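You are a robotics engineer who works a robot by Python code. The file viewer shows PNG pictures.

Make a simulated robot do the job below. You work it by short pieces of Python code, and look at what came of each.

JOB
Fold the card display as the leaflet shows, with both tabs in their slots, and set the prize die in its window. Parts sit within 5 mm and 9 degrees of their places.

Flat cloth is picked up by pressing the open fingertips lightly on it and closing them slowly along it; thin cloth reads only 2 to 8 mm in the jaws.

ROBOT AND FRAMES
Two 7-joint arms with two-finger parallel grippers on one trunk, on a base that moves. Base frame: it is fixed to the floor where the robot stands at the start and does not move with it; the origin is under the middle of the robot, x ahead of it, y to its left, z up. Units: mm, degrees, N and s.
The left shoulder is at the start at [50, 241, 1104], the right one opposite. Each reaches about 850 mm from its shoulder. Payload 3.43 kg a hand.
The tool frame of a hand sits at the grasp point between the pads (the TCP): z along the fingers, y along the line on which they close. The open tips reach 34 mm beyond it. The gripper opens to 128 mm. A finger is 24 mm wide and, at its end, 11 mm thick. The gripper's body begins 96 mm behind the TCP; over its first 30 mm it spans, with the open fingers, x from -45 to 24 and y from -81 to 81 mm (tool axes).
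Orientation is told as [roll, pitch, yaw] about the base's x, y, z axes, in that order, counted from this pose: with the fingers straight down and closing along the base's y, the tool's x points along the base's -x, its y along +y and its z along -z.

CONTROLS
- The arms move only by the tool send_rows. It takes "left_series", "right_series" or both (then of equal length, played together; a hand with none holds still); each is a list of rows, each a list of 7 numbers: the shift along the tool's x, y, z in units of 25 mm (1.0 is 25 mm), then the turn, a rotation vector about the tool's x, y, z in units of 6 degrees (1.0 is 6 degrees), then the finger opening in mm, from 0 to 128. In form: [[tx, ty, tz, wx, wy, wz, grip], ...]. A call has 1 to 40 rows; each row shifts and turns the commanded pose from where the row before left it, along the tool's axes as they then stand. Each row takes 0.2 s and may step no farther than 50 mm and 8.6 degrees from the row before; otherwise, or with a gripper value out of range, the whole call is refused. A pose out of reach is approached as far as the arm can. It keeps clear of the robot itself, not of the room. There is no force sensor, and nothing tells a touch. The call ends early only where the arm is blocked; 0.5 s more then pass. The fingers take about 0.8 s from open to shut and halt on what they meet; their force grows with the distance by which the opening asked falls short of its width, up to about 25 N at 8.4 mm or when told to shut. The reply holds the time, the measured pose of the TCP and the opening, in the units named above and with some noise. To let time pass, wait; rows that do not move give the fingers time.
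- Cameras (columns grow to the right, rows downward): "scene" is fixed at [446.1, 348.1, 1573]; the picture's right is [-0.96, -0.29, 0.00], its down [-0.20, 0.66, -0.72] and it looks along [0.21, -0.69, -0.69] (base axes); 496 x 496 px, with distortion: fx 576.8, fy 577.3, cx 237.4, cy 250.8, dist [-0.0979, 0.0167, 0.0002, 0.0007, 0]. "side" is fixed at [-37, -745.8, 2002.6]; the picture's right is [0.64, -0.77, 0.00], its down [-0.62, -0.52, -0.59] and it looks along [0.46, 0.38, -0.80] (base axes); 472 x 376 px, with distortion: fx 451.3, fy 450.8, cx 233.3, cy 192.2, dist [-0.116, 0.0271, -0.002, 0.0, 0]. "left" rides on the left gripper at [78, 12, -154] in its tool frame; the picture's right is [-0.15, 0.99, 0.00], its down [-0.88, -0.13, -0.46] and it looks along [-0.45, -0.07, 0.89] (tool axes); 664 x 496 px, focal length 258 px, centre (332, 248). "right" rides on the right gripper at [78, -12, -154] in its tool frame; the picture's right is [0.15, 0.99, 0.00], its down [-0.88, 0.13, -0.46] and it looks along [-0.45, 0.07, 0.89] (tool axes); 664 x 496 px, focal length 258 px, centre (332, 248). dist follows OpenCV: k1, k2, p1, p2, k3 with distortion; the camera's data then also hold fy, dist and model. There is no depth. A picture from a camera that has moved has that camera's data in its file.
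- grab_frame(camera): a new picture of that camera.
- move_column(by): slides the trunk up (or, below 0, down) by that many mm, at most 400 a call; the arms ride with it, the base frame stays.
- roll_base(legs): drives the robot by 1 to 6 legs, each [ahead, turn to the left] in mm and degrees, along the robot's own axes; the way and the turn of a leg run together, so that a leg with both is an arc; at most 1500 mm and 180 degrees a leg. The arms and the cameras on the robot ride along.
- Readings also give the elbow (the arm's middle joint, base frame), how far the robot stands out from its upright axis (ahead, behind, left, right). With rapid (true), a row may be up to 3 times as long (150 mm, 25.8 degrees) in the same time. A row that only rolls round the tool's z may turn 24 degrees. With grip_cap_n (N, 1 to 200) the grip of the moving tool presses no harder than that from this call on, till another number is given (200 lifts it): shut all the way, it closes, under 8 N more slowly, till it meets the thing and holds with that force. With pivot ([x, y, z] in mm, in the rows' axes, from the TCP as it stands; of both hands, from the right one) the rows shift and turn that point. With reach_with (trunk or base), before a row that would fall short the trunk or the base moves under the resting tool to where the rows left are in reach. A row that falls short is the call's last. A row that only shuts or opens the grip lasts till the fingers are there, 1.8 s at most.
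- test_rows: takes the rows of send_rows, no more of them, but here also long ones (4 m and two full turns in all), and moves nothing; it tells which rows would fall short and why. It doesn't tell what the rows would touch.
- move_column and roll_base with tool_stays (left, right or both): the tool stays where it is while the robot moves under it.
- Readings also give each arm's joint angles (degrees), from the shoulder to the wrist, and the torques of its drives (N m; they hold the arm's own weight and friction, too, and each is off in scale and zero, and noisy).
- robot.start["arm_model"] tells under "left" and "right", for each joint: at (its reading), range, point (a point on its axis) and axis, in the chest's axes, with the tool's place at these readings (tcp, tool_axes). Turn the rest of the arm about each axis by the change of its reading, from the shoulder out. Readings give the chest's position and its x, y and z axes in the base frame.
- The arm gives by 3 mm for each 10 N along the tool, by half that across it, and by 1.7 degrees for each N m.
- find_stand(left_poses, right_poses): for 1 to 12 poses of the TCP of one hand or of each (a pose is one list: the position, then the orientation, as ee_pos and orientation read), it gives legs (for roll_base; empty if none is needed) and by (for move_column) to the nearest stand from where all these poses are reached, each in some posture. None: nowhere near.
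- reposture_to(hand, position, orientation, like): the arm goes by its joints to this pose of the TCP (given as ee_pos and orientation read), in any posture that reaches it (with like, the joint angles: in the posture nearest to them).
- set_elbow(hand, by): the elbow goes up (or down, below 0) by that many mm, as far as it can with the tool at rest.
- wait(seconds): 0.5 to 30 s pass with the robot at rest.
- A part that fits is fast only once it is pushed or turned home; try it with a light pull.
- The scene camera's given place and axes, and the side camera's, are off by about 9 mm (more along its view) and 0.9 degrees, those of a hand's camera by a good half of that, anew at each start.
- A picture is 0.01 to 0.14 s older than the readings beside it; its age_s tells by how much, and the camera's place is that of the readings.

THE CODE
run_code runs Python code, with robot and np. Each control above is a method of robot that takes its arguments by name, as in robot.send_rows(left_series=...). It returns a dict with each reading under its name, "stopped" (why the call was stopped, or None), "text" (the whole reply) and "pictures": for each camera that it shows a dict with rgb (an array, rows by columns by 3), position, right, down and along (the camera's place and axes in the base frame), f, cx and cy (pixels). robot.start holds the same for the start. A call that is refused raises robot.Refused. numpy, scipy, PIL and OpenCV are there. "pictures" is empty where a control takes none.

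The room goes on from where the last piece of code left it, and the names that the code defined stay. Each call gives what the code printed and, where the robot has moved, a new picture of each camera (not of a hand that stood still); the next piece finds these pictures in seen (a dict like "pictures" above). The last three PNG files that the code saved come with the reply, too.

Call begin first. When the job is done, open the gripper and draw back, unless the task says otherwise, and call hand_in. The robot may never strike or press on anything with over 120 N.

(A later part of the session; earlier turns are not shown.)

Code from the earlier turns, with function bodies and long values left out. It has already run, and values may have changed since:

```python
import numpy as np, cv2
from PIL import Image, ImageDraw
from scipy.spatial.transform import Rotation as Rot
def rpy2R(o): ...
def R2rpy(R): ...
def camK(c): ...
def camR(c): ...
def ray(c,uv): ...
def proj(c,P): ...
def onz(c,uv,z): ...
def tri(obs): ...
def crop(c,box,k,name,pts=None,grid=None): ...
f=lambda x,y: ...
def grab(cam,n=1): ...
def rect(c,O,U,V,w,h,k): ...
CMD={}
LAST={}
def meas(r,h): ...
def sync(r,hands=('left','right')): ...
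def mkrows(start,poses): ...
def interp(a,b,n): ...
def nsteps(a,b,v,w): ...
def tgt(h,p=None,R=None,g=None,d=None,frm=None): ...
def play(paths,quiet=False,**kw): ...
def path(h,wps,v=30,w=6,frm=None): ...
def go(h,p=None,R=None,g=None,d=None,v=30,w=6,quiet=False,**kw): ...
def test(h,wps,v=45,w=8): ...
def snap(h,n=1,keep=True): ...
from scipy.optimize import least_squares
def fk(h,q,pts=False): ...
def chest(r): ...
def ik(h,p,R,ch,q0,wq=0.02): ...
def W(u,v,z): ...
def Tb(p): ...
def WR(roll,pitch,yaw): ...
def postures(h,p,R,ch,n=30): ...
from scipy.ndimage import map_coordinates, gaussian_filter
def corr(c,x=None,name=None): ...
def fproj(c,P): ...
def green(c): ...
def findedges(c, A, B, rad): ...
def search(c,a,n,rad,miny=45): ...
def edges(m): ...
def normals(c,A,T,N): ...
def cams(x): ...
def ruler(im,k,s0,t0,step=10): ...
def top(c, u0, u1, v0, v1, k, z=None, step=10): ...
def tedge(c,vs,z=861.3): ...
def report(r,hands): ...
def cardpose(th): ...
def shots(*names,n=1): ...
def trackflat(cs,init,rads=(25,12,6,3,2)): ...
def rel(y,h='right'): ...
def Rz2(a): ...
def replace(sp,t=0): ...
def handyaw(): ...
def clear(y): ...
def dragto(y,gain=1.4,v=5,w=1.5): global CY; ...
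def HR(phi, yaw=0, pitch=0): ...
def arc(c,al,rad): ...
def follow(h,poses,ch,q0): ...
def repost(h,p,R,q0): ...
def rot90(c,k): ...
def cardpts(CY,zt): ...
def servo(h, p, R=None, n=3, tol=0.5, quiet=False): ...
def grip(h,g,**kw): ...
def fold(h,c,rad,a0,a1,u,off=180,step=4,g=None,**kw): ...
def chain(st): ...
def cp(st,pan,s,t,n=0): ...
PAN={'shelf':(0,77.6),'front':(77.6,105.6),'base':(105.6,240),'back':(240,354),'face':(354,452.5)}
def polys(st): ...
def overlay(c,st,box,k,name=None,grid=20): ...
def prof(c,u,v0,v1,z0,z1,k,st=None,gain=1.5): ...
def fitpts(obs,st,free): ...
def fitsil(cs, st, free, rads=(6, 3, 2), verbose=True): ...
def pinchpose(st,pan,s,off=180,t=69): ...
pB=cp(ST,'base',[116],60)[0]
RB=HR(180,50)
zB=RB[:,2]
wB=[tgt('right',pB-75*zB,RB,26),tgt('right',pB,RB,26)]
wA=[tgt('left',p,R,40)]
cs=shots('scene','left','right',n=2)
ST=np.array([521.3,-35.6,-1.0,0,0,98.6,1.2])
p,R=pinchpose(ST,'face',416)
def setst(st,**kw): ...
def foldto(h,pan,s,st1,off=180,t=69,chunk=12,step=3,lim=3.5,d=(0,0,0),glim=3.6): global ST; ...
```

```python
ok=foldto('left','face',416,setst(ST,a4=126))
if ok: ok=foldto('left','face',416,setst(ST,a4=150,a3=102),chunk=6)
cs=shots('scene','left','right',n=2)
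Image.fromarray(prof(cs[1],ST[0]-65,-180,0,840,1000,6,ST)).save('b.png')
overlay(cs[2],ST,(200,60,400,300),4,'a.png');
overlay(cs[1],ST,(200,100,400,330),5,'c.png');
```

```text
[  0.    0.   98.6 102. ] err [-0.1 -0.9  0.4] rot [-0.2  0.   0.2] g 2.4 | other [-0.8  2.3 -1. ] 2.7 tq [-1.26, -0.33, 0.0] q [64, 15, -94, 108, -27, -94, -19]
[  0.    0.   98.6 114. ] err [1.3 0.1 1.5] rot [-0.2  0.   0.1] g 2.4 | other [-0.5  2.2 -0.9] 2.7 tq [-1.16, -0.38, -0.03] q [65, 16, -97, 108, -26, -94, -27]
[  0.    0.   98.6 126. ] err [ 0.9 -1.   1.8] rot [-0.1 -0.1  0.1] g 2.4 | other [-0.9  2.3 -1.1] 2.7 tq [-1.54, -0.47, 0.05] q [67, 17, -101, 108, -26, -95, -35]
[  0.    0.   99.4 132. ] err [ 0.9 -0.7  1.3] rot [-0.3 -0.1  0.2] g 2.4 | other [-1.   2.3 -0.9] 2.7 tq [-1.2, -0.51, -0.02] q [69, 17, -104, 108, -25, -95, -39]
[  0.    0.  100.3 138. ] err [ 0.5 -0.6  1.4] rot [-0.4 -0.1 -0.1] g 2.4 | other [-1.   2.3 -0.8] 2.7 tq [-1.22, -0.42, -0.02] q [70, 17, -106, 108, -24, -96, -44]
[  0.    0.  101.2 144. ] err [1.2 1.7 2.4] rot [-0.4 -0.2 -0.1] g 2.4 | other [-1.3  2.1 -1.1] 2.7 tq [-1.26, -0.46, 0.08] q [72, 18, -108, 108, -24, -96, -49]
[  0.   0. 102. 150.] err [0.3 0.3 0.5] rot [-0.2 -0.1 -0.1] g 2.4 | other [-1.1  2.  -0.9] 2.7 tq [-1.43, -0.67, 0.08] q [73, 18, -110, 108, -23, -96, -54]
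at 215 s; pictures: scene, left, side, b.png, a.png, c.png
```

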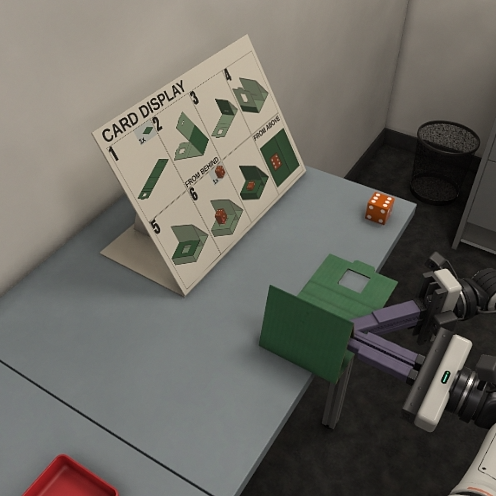

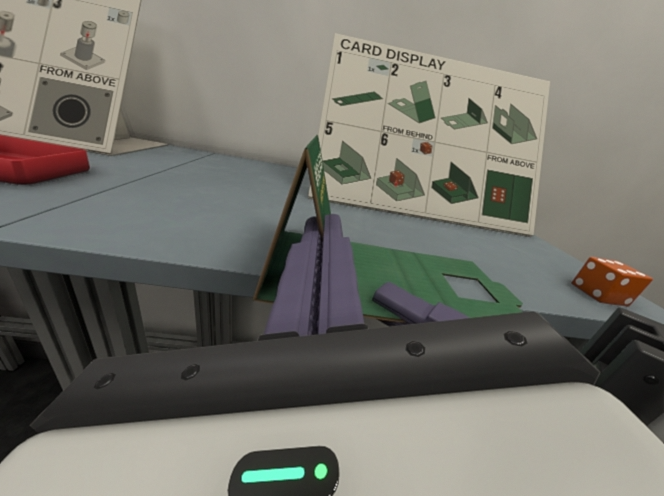

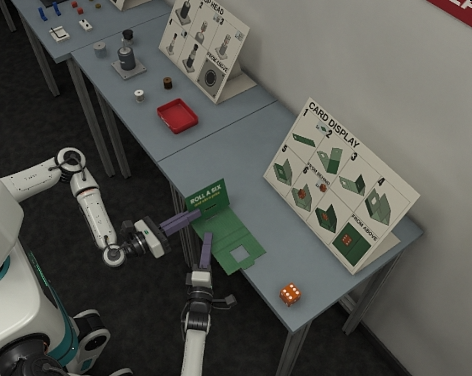

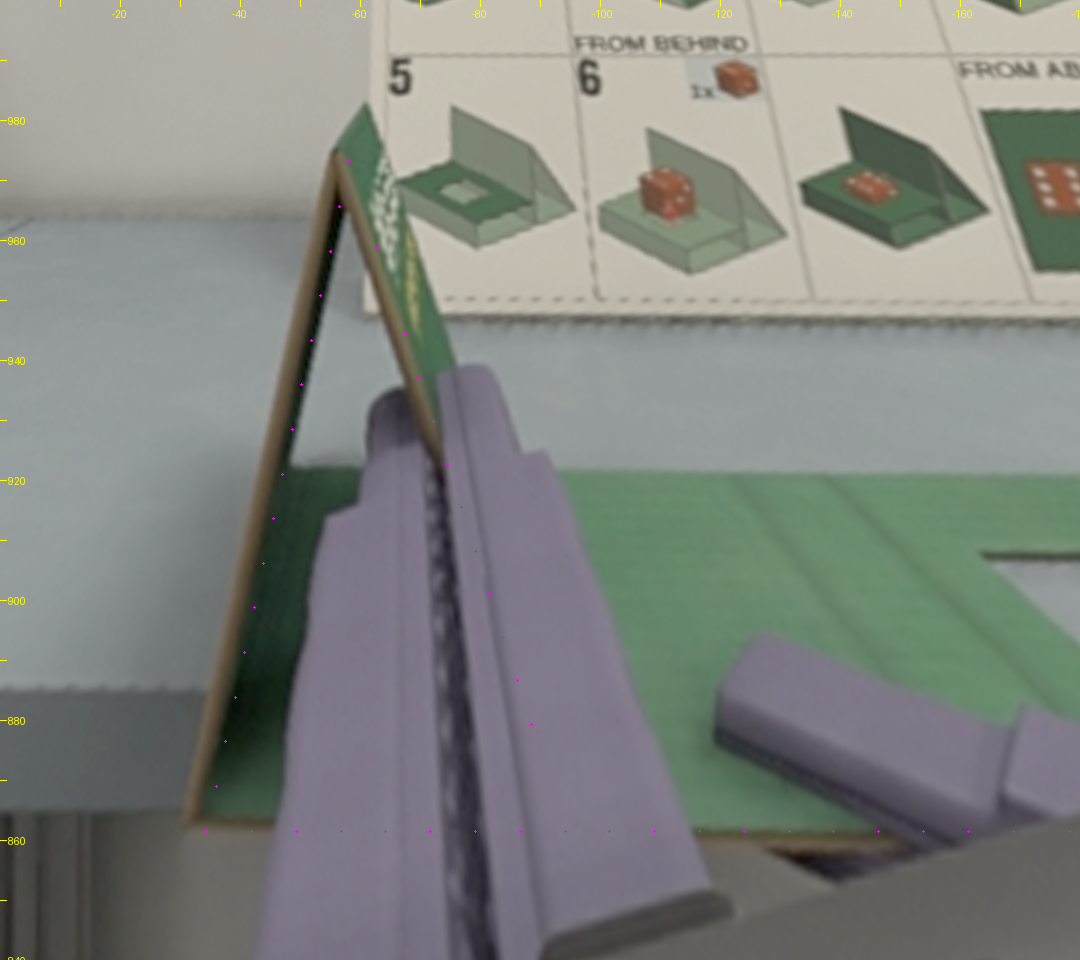

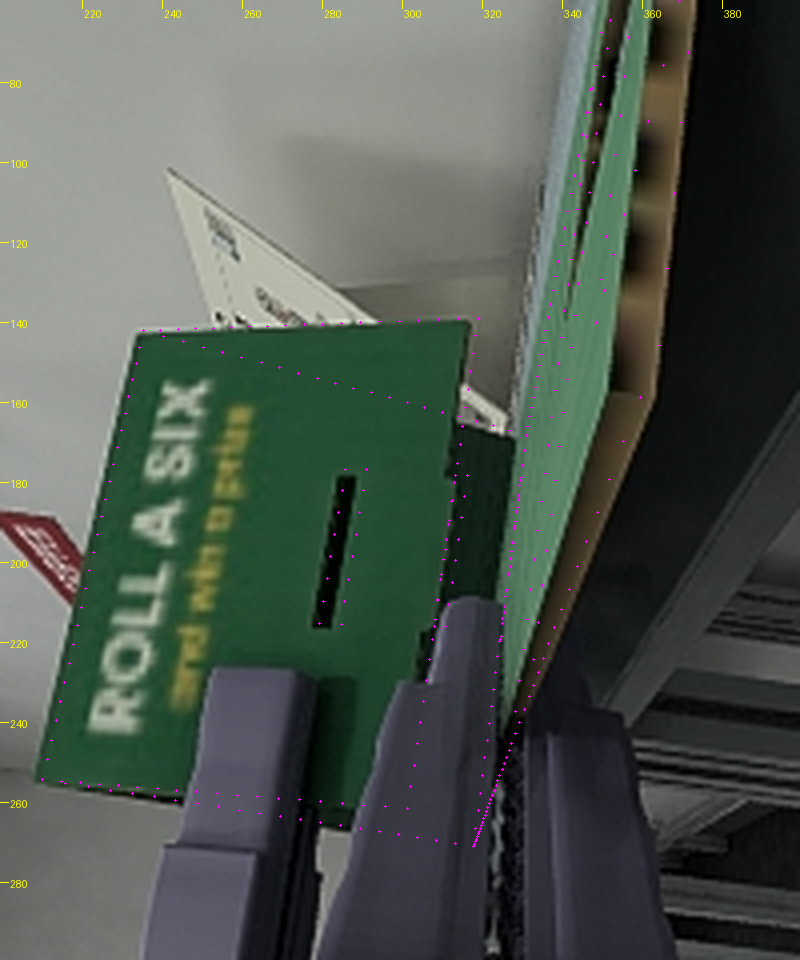

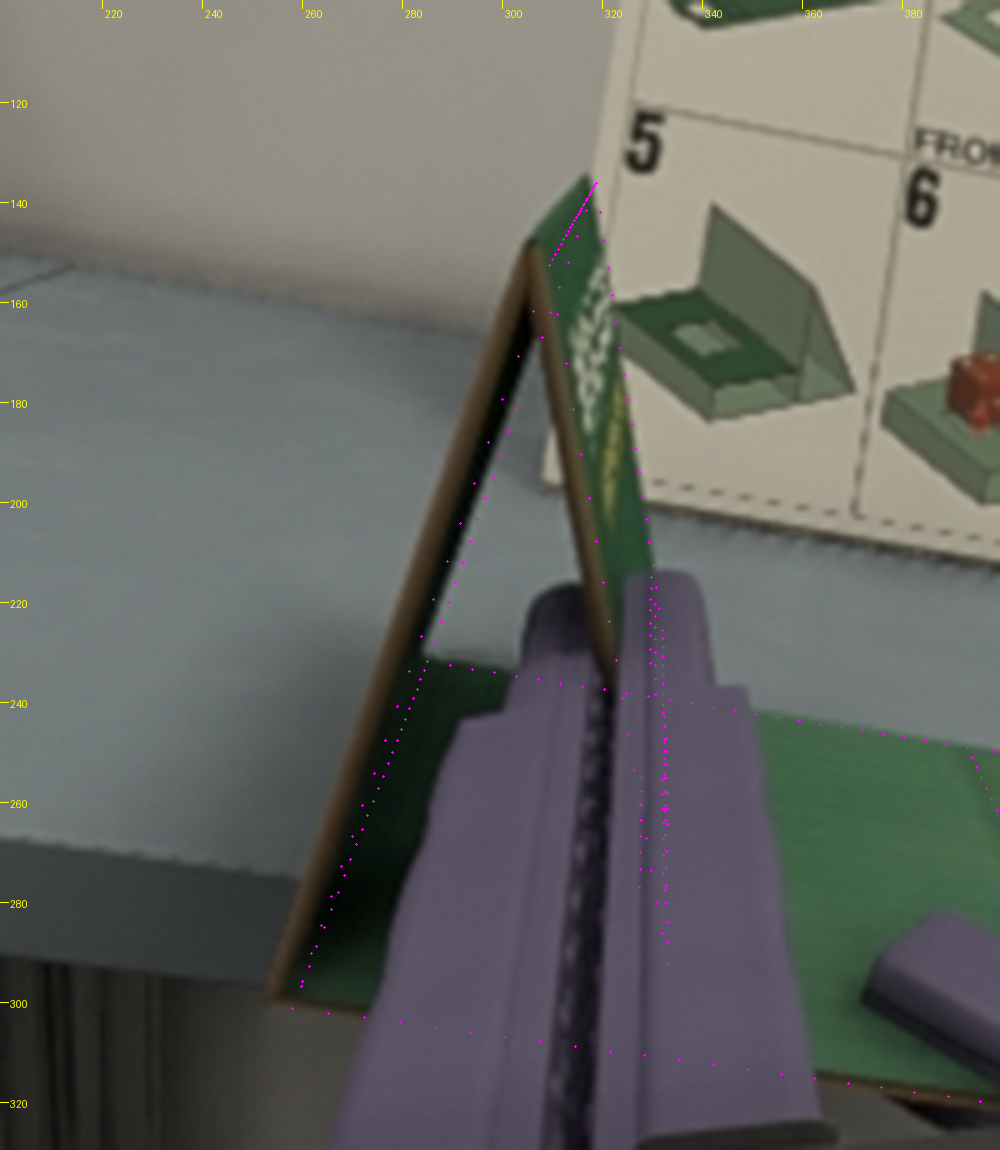

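```python
lib6=r'''
def brown(c):
    im=c['rgb'].astype(float); R_,G_,B_=im[...,0],im[...,1],im[...,2]
    return np.clip(np.minimum((R_-G_)*1.6,(G_-B_)*1.3),0,None)/(im.mean(2)+25)*100
def fitbrown(cs,st,free,rads=(5,3,2.5),pans=None,thr=9,verbose=True,sil=()):
    st=np.array(st,float); E=[(p,np.linspace(a+4,b-4,max(4,int((b-a)/3)))) for p,(a,b) in PAN.items() if pans is None or p in pans]
    pts=lambda s,n=0: np.concatenate([cp(s,p,ss,65,n) for p,ss in E]); lab=np.concatenate([[p]*len(ss) for p,ss in E])
    for rad in rads:
        obs=[];A=pts(st);N=pts(st,1)-A;T=np.concatenate([cp(st,p,ss+1,65) for p,ss in E])-A
        for c in cs:
            if 'Br' not in c: c['Br']=brown(c)
            a,n=normals(c,A,T,N); sc_=np.abs(((fproj(c,A+N)-a)*n).sum(1))
            ts=np.linspace(-1,1,41)[None,:]*((rad+1.5)*sc_)[:,None]
            X=a[:,None,:]+ts[...,None]*n[:,None,:]
            S=map_coordinates(c['Br'],[X[...,1],X[...,0]],order=1,cval=0)
            mx=S.max(1);w=np.clip(S-.5*mx[:,None],0,None);ok=(mx>thr)&(w[:,0]==0)&(w[:,-1]==0)
            d=(w*ts).sum(1)/(w.sum(1)+1e-9);obs.append((ok,(a+n*d[:,None])[ok],n[ok]))
        def res(y):
            s=st.copy();s[free]=y;A=pts(s)
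            return np.r_[np.concatenate([((fproj(c,A[ok])-m)*n).sum(1) for c,(ok,m,n) in zip(cs,obs)]),.02*(y-st[free])]
        r=least_squares(res,st[free],loss='cauchy',f_scale=max(.4,rad/5));st[free]=r.x
    if verbose: print('brown',st.round(2).tolist(),{p:int(sum((lab[o[0]]==p).sum() for o in obs)) for p,_ in E},'med',np.median(np.abs(r.fun)).round(2))
    return st
def pframe(st,pan):
    s0=PAN[pan][0];o=cp(st,pan,[s0],0)[0]
    return o,np.c_[cp(st,pan,[s0+1],0)[0]-o,cp(st,pan,[s0],1)[0]-o,cp(st,pan,[s0],0,1)[0]-o]
def hold(h,st,pan):
    o,M=pframe(st,pan);p,R=meas(LAST['r'],h); return M.T@(p-o),M.T@R
def heldpose(H,st,pan):
    o,M=pframe(st,pan); return o+M@H[0],M@H[1]
'''
open('lib6.py','w').write(lib6); exec(lib6)
S=fitbrown([cs[1]],np.r_[ST,0],[1,5,6,7],pans=('base','back','face'))
S2=fitsil([cs[0],cs[2]],ST,[0,1,2,5,6],rads=(4,3,2))
H=hold('left',S,'face'); print(H[0],H[1].round(3).tolist())
```

```text
brown [521.3, -32.04, -1.0, 0.0, 0.0, 102.59, 147.61, -0.4] {'base': 15, 'back': 37, 'face': 16} med 0.12
sil [521.4 -36.5  -1.1   0.    0.   99.7 151.7] n 213 med 0.5
[61.7 68.6 -0.4] [[-1.0, 0.028, -0.002], [0.002, 0.002, -1.0], [-0.028, -1.0, -0.002]]
at 215 s; pictures: none, as the robot has not moved
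```

```python
Image.fromarray(prof(cs[1],S[0]-65,-110,-20,850,985,9,S)).save('a.png')
overlay(cs[0],S,(240,240,410,400),6,'b.png');
overlay(cs[2],S,(200,120,360,300),6,'c.png');
```

```text
at 215 s; pictures: a.png, b.png, c.png
```

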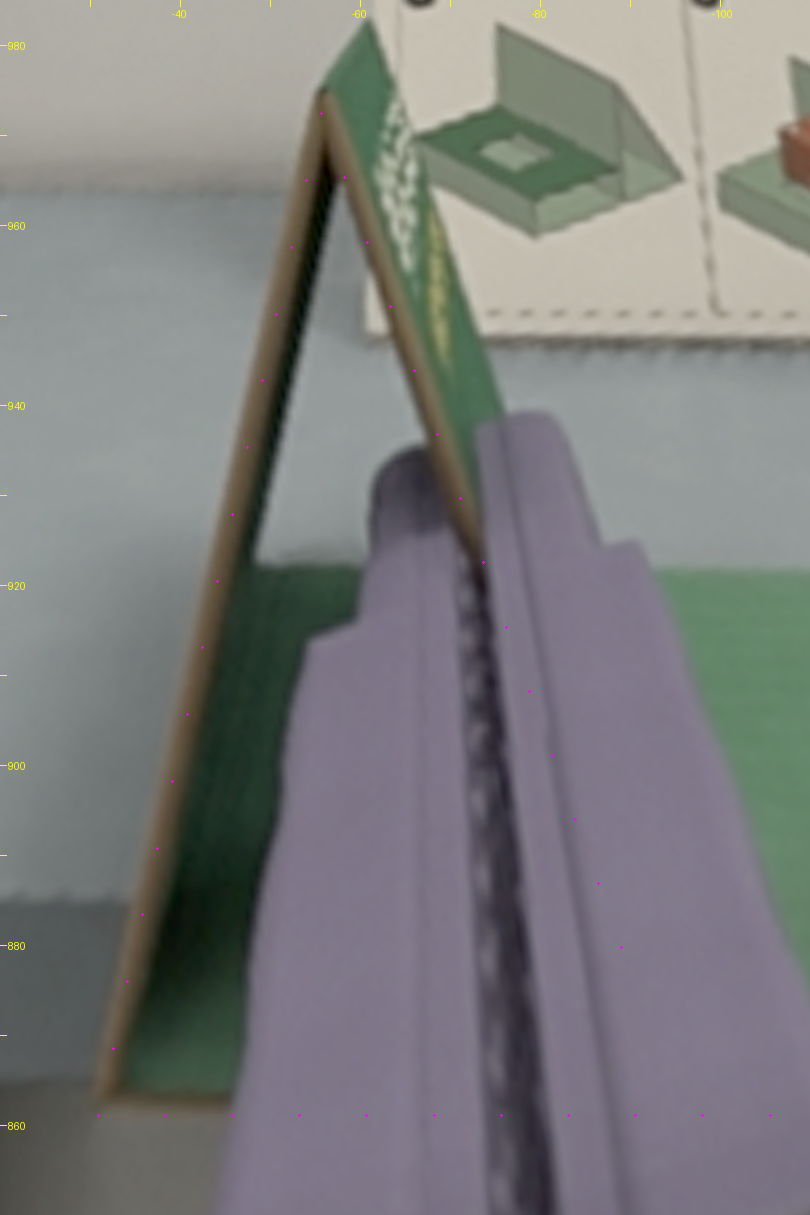

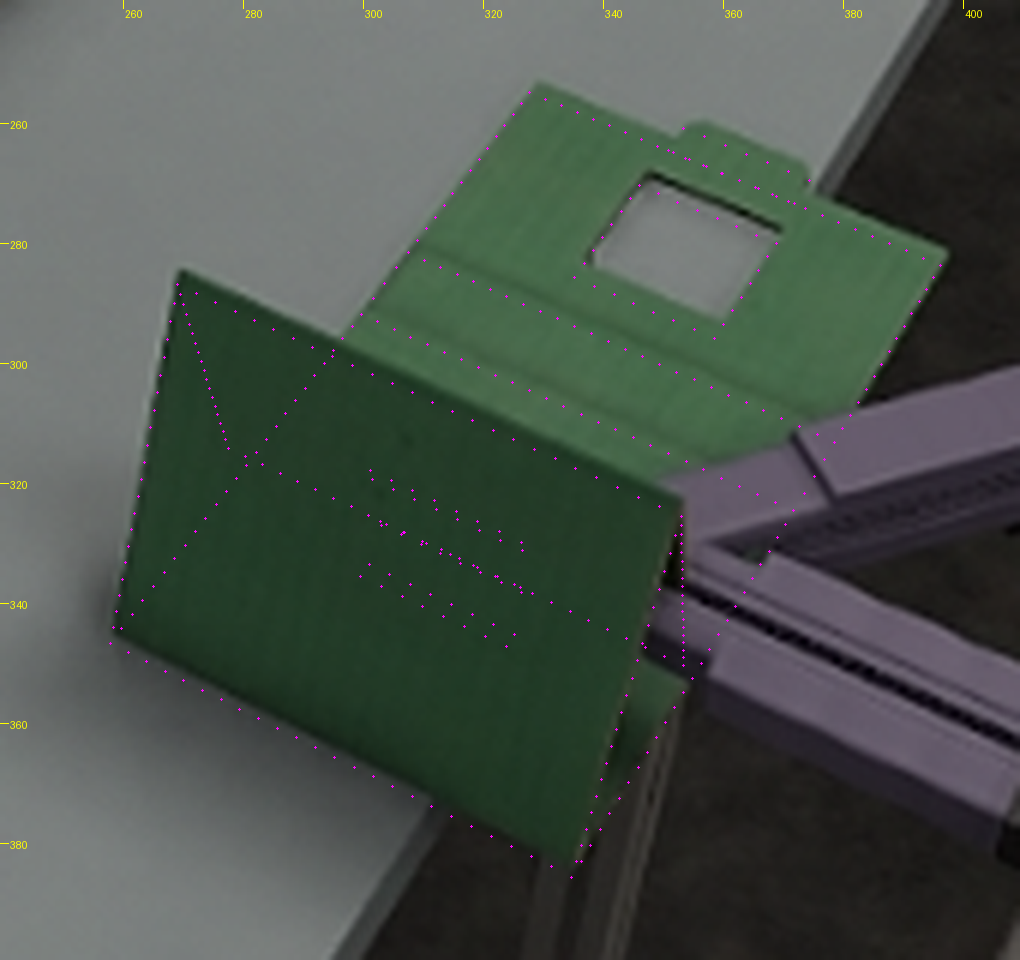

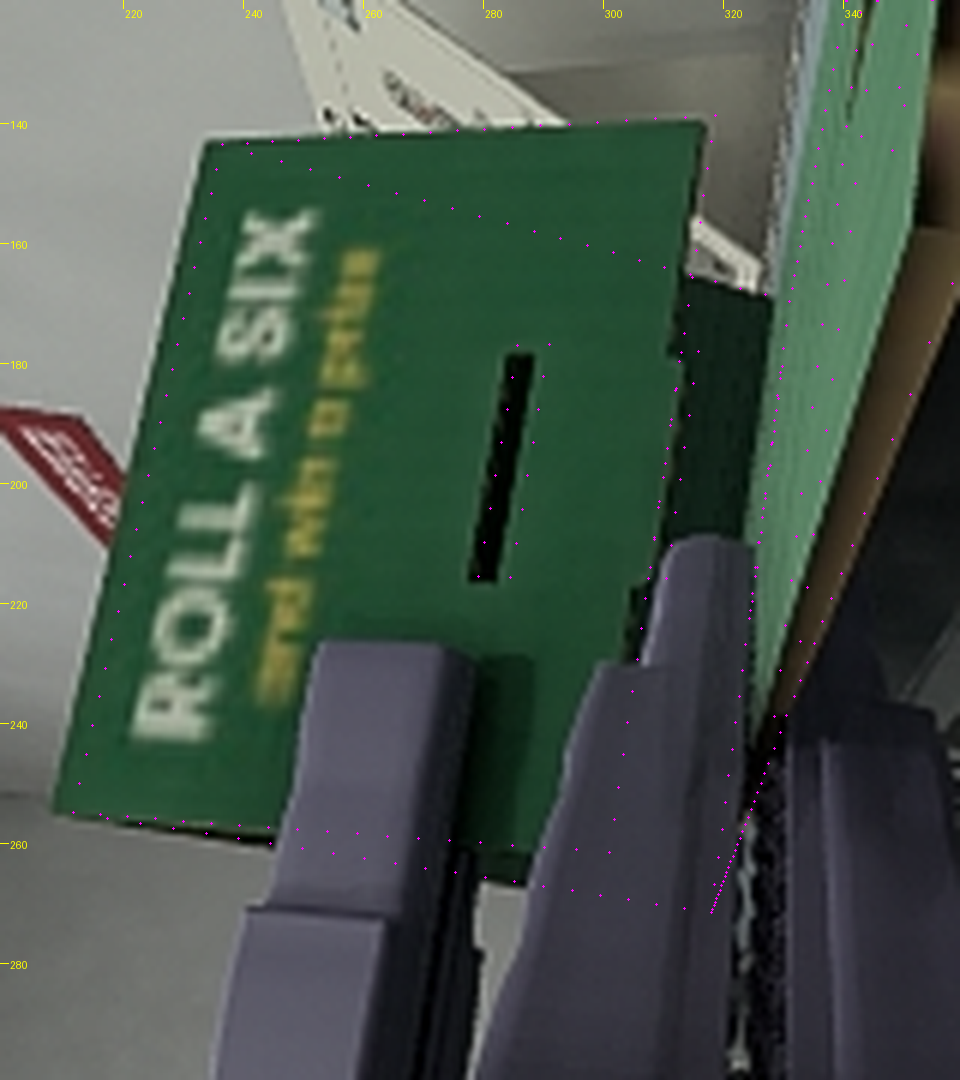

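```python
S=np.array([521.3,-33.1,-1,0,0,102.2,149.5,1.5]); H=hold('left',S,'face'); print(H[0],H[1].round(3).tolist())
def heldgo(h,H,pan,st,v=3,w=2,quiet=False):
    p,R=heldpose(H,st,pan); r=go(h,p,R,v=v,w=w,quiet=quiet); return r
for a3 in (107,113):
    S=np.array([521.3,-33.1,-1,0,0,a3,151.2,0.3]); heldgo('left',H,'face',S)
cs=shots('scene','left','right',n=2); report(LAST['r'],['right'])
Image.fromarray(prof(cs[1],S[0]-65,-130,-20,850,985,9,S)).save('a.png')
overlay(cs[2],S,(200,120,360,300),6,'c.png');
```

```text
[63.5 68.6 -1.1] [[-1.0, 0.002, -0.002], [0.002, 0.002, -1.0], [-0.002, -1.0, -0.002]]
left T [453.5 -79.6 909. ] grip 2.4 err [ 1.6 -0.3  0.1] rot [-0.1 -0.1 -0.1] q [74, 17, -112, 108, -22, -96, -59]
left T [453.4 -83.3 904.5] grip 2.4 err [1.7 0.7 0.8] rot [-0.2 -0.1 -0.2] q [75, 15, -114, 106, -20, -97, -62]
right T [ 459.6 -159.1  862.4] grip 2.7 err [-0.5  1.9 -0.3] rot [-0.1  0.2  0. ] q [45, 45, -76, 97, -114, -15, 81]
at 217 s; pictures: scene, left, side, a.png, c.png
```

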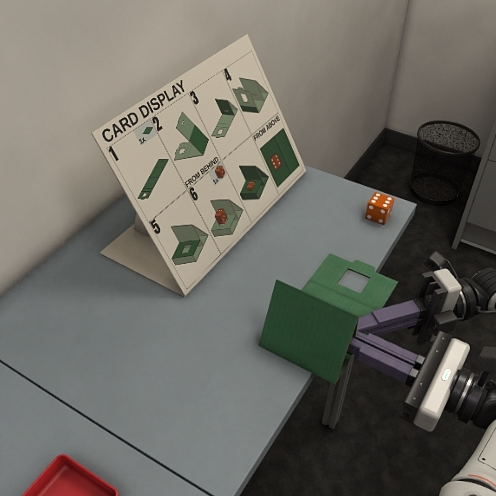

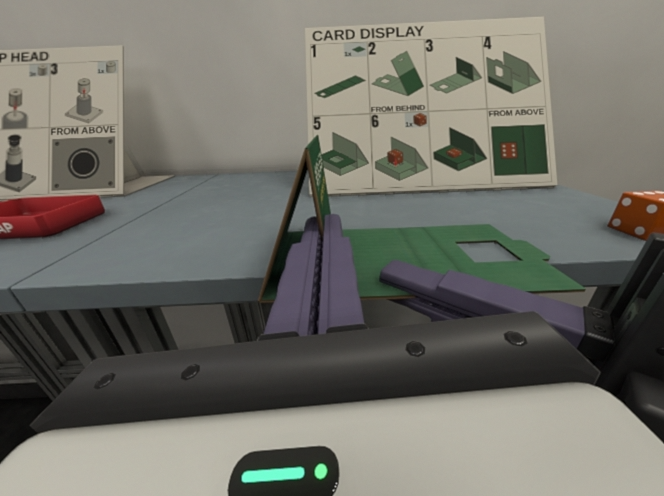

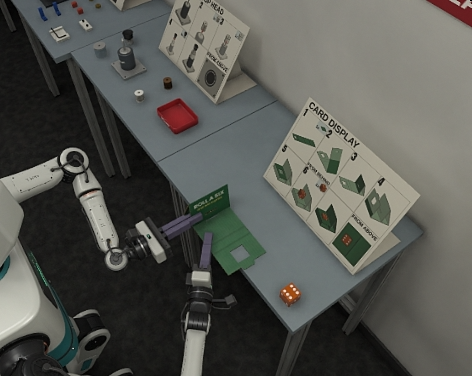

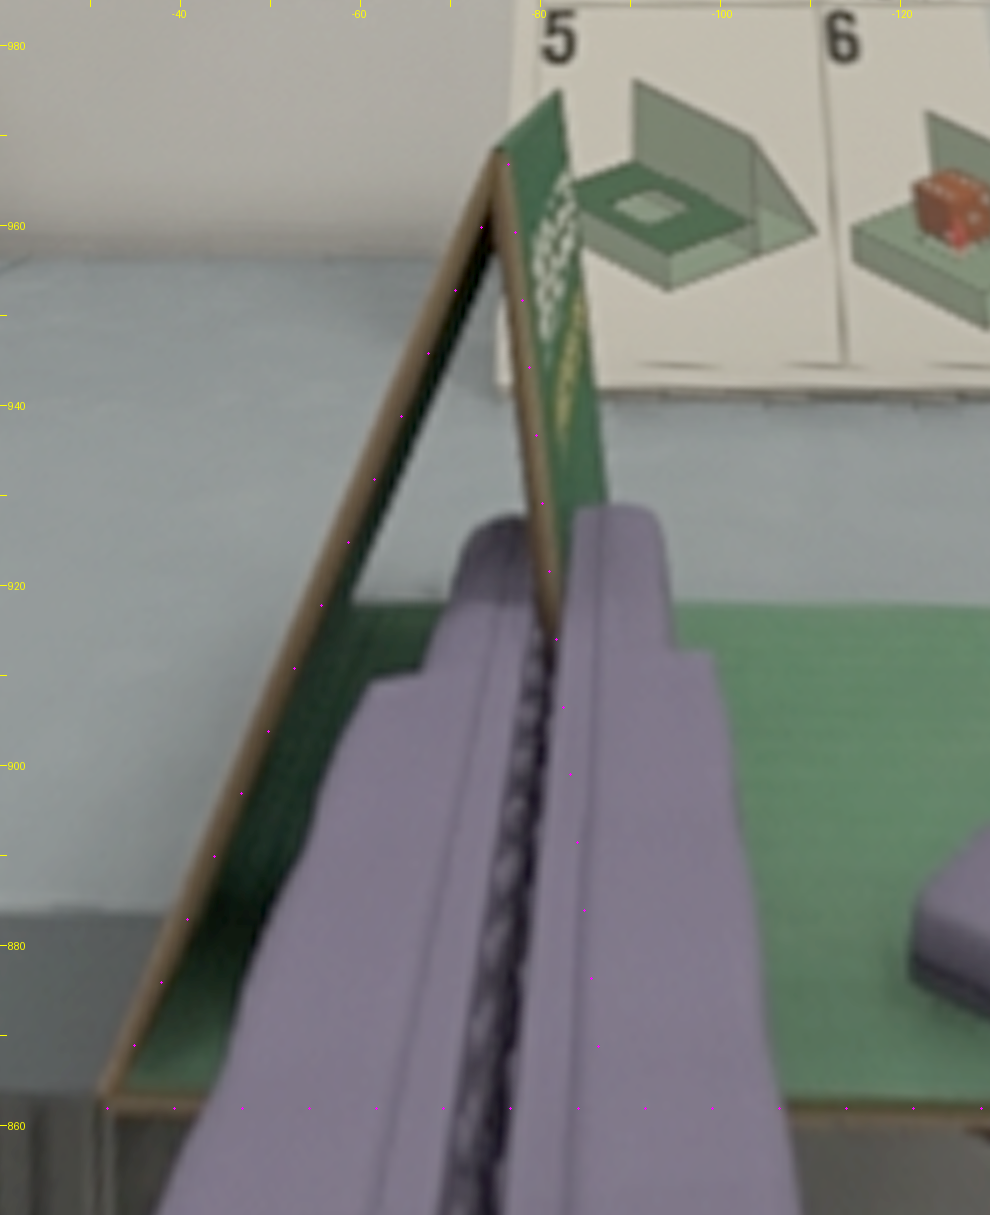

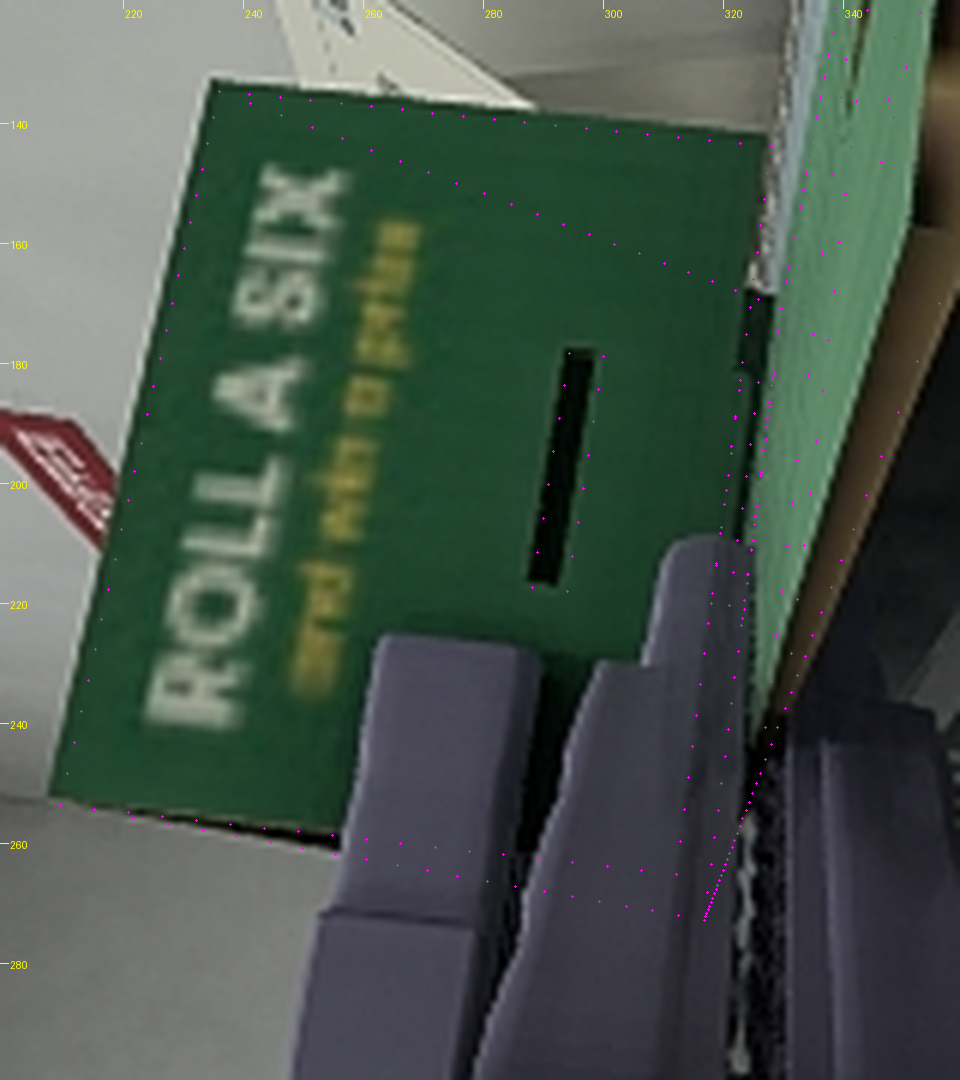

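```python
ims=[]
for a3 in (116,118,119.3):
    S=np.array([521.3,-33.1,-1,0,0,a3,151.2,0.0]); r=heldgo('left',H,'face',S); print(r['left_joint torques'])
    c=shots('right')[0]; ims.append(np.array(crop(c,(290,120,350,240),8,'_t.tmp.jpg')))
cs=shots('scene','left','right',n=2); report(LAST['r'],['right'])
Image.fromarray(prof(cs[1],S[0]-65,-130,-20,850,985,9,S)).save('a.png')
Image.fromarray(np.hstack(ims)).save('b.png')
```

```text
left T [453.3 -87.4 902. ] grip 2.4 err [ 1.5 -1.3  1.4] rot [-0.3 -0.1 -0.1] q [75, 14, -115, 106, -20, -98, -64]
[11.35, 0.08, 4.78, 1.83, -0.71, -0.55, 0.08]
left T [453.3 -88.5 900.1] grip 2.4 err [ 1.6 -1.1  1.4] rot [-0.1 -0.1  0. ] q [76, 14, -116, 105, -20, -98, -66]
[11.82, 0.61, 5.37, 2.32, -0.92, -0.32, 0.08]
left T [453.5 -88.2 898.9] grip 2.4 err [1.8 0.  1.5] rot [-0.6 -0.3 -0.2] q [76, 14, -116, 105, -20, -98, -66]
[11.16, -0.43, 4.18, 1.54, -0.35, -0.06, -0.07]
right T [ 459.5 -159.2  861.9] grip 2.7 err [-0.6  1.7 -0.8] rot [-0.   0.1  0. ] q [45, 45, -76, 97, -114, -15, 82]
at 219 s; pictures: scene, left, side, a.png, b.png
```

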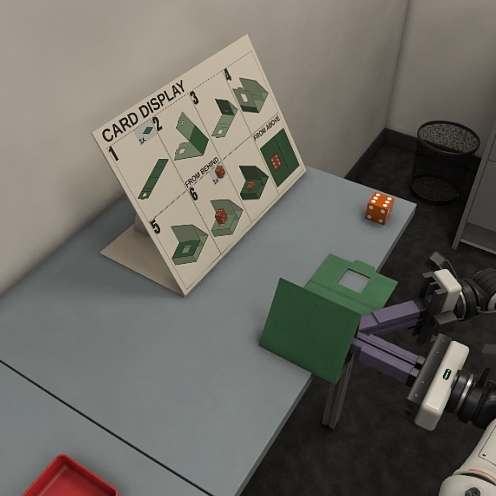

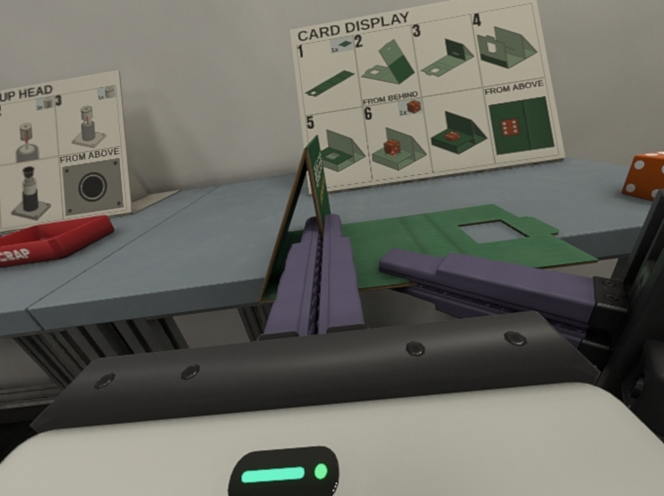

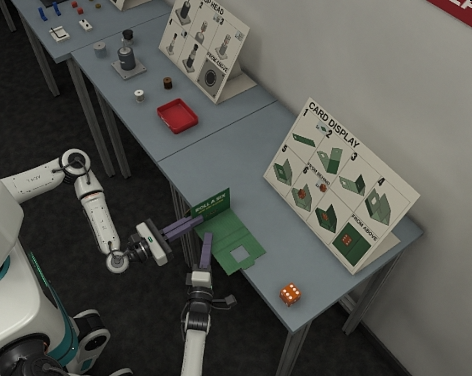

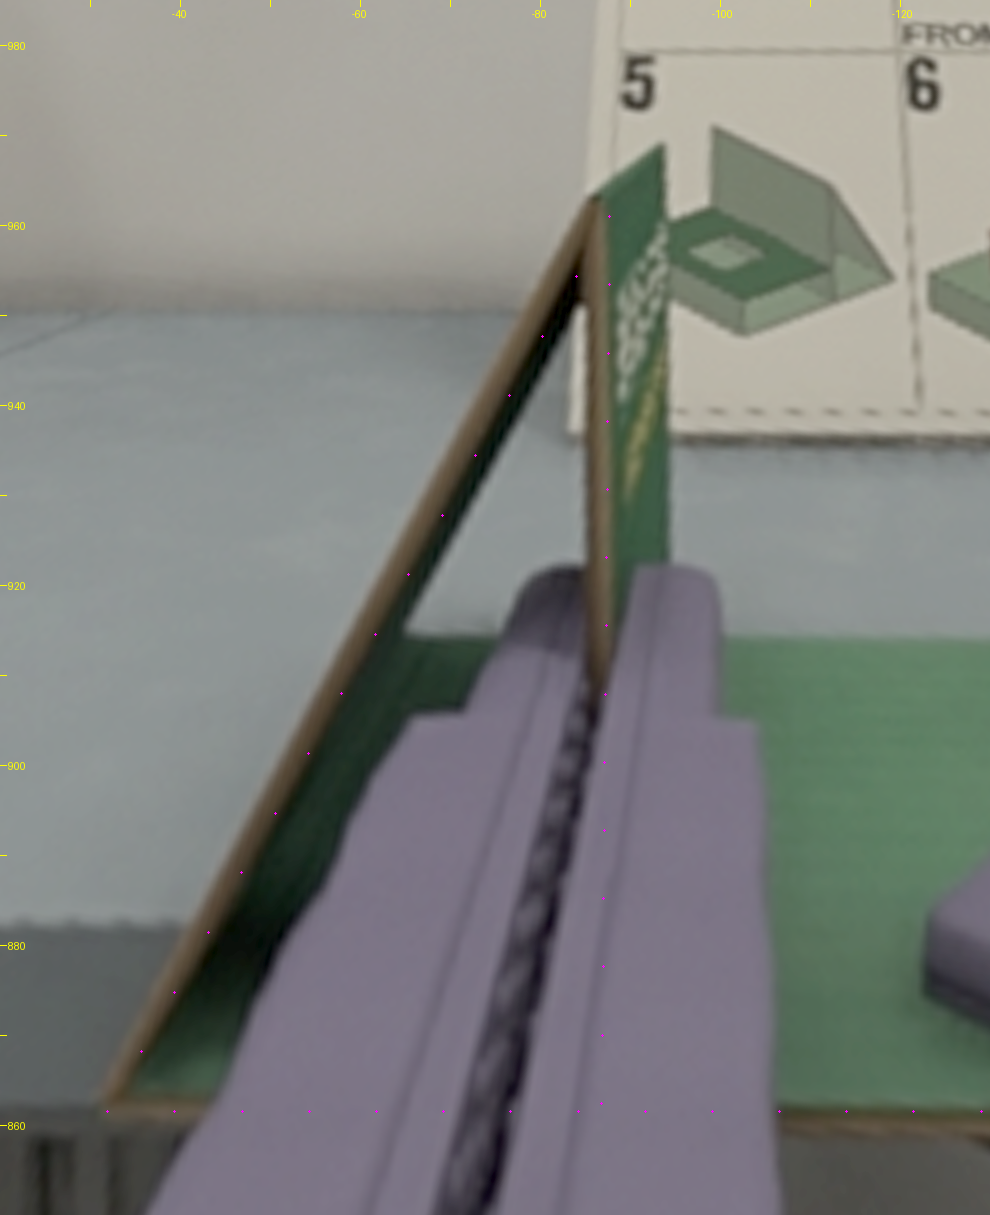

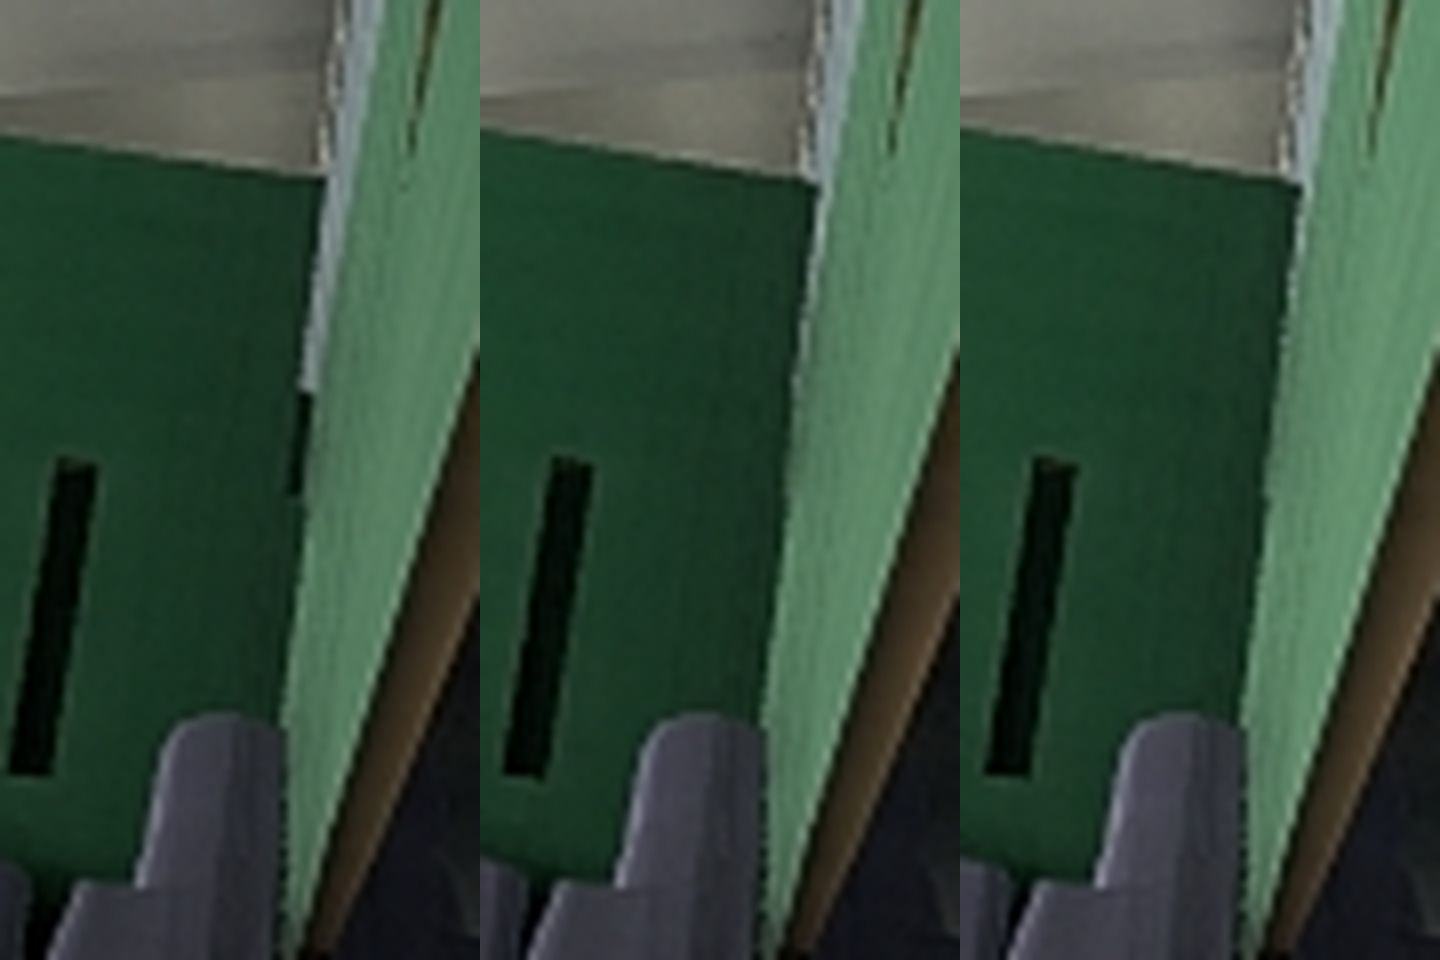

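```python
r=go('left',d=[0,0,-1.2]); print(r['left_joint torques']); r=robot.wait(seconds=1)
c=shots('right')[0]; ims=[np.array(crop(c,(290,120,350,240),8,'_t.tmp.jpg'))]
grip('left',9)
c=shots('right')[0]; ims.append(np.array(crop(c,(290,120,350,240),8,'_t.tmp.jpg')))
robot.wait(seconds=3)
c=shots('right')[0]; ims.append(np.array(crop(c,(290,120,350,240),8,'_t.tmp.jpg')))
cs=shots('scene','left','right',n=2)
Image.fromarray(prof(cs[1],S[0]-65,-130,-20,850,985,7,S)).save('a.png')
Image.fromarray(np.hstack(ims)).save('b.png')
```

```text
left T [453.5 -88.3 898.7] grip 2.4 err [ 1.8 -0.1  2.5] rot [-0.6 -0.2 -0.2] q [76, 14, -116, 105, -20, -98, -66]
[9.31, 0.28, 4.0, 2.42, -0.28, -0.05, -0.01]
left T [452.3 -88.7 897. ] grip 8.2 err [ 0.6 -0.4  0.8] rot [-0.  -0.1 -0.2] q [76, 14, -116, 105, -20, -98, -67]
at 225 s; pictures: scene, left, side, a.png, b.png
```

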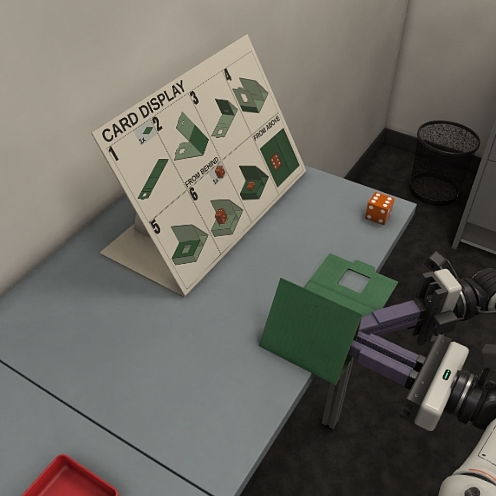

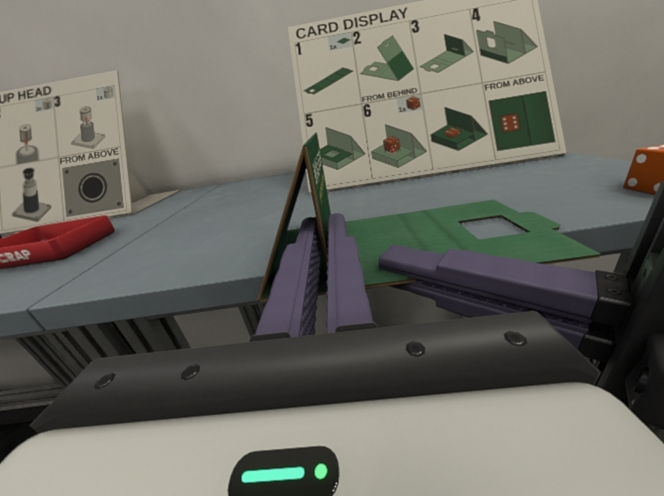

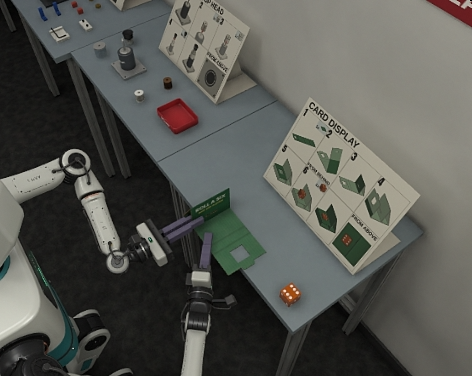

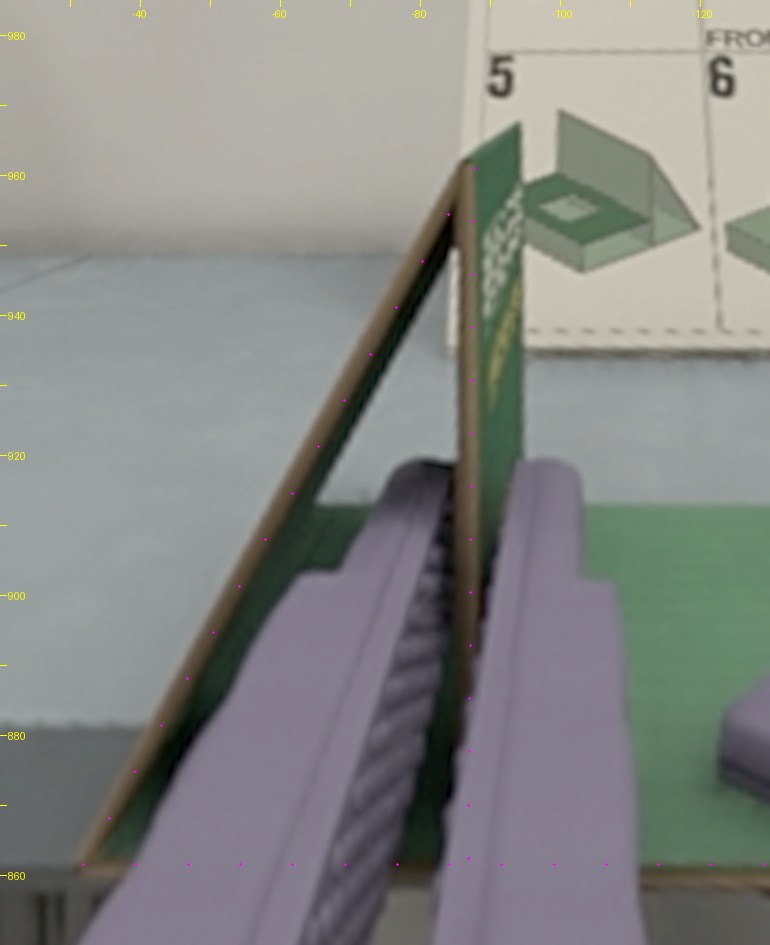

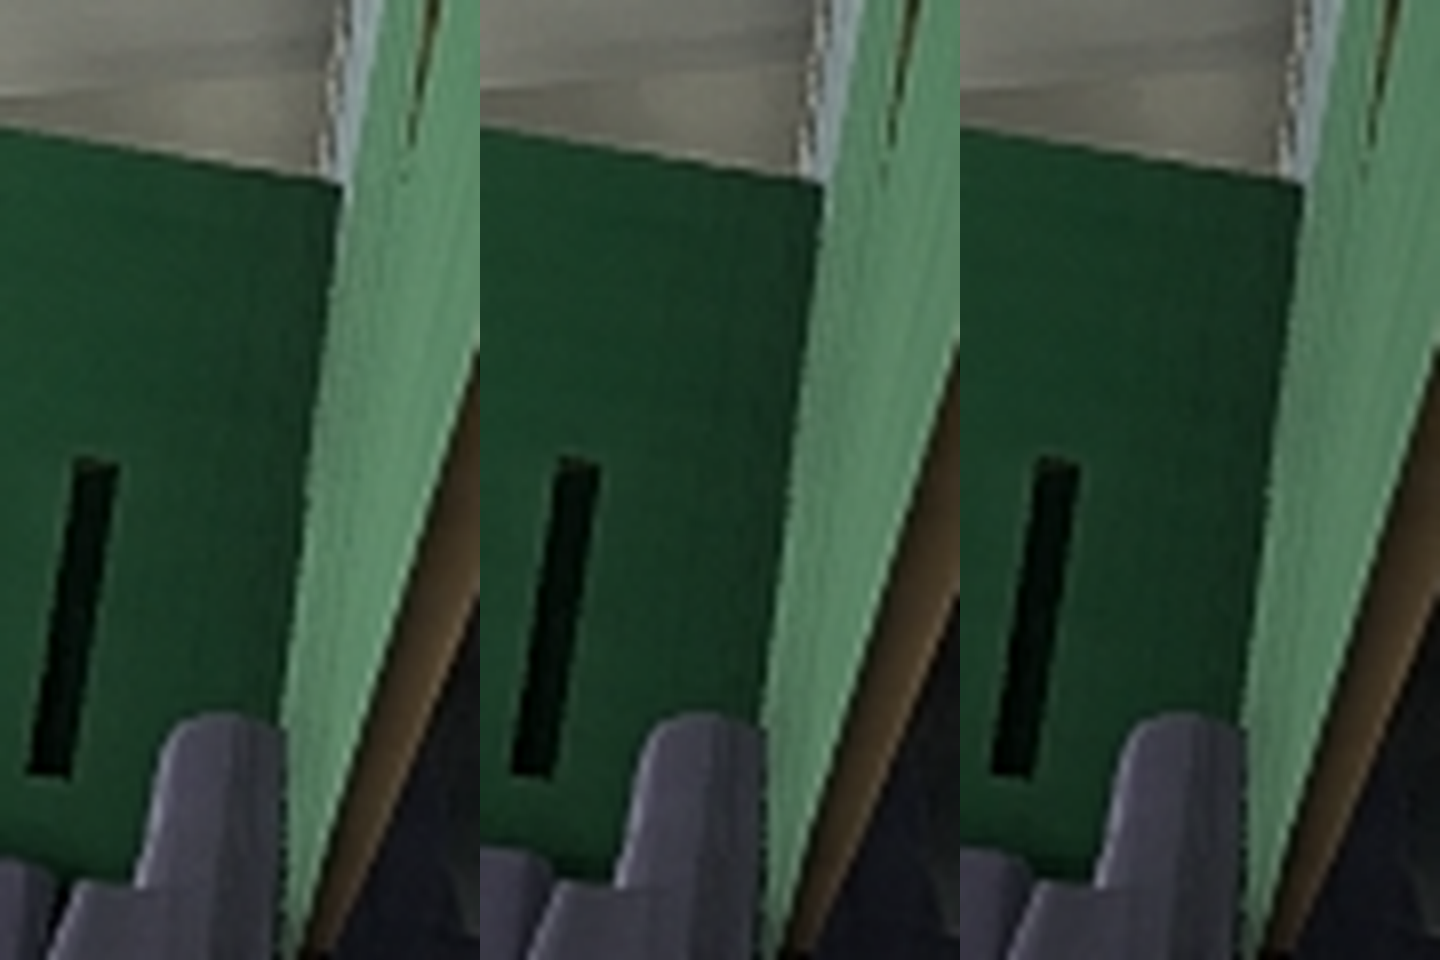

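```python
grip('left',14)
go('left',d=W(-55,1,0),v=8)
go('left',W(405,-10,900),g=70,v=15)
c=shots('right',n=2)[0]; ims=[np.array(crop(c,(200,110,350,280),5,'_t.tmp.jpg'))]
robot.wait(seconds=10)
cs=shots('scene','left','right',n=2); ims.append(np.array(crop(cs[2],(200,110,350,280),5,'_t.tmp.jpg')))
Image.fromarray(prof(cs[1],S[0]-65,-180,-20,850,985,7,S)).save('a.png')
Image.fromarray(np.hstack(ims)).save('b.png')
```

```text
left T [452.3 -88.7 897. ] grip 13.7 err [ 0.6 -0.4  0.8] rot [-0.  -0.1 -0.2] q [76, 14, -116, 105, -20, -98, -67]
left T [396.9 -87.3 897.4] grip 13.7 err [ 0.2 -0.   1.2] rot [-0.  -0.1 -0.2] q [73, 13, -117, 113, -23, -107, -70]
left T [405.2 -10.9 902.1] grip 69.7 err [ 0.2 -0.9  2.1] rot [0.  0.1 0. ] q [73, 29, -118, 122, -29, -101, -69]
at 239 s; pictures: scene, left, side, a.png, b.png
```

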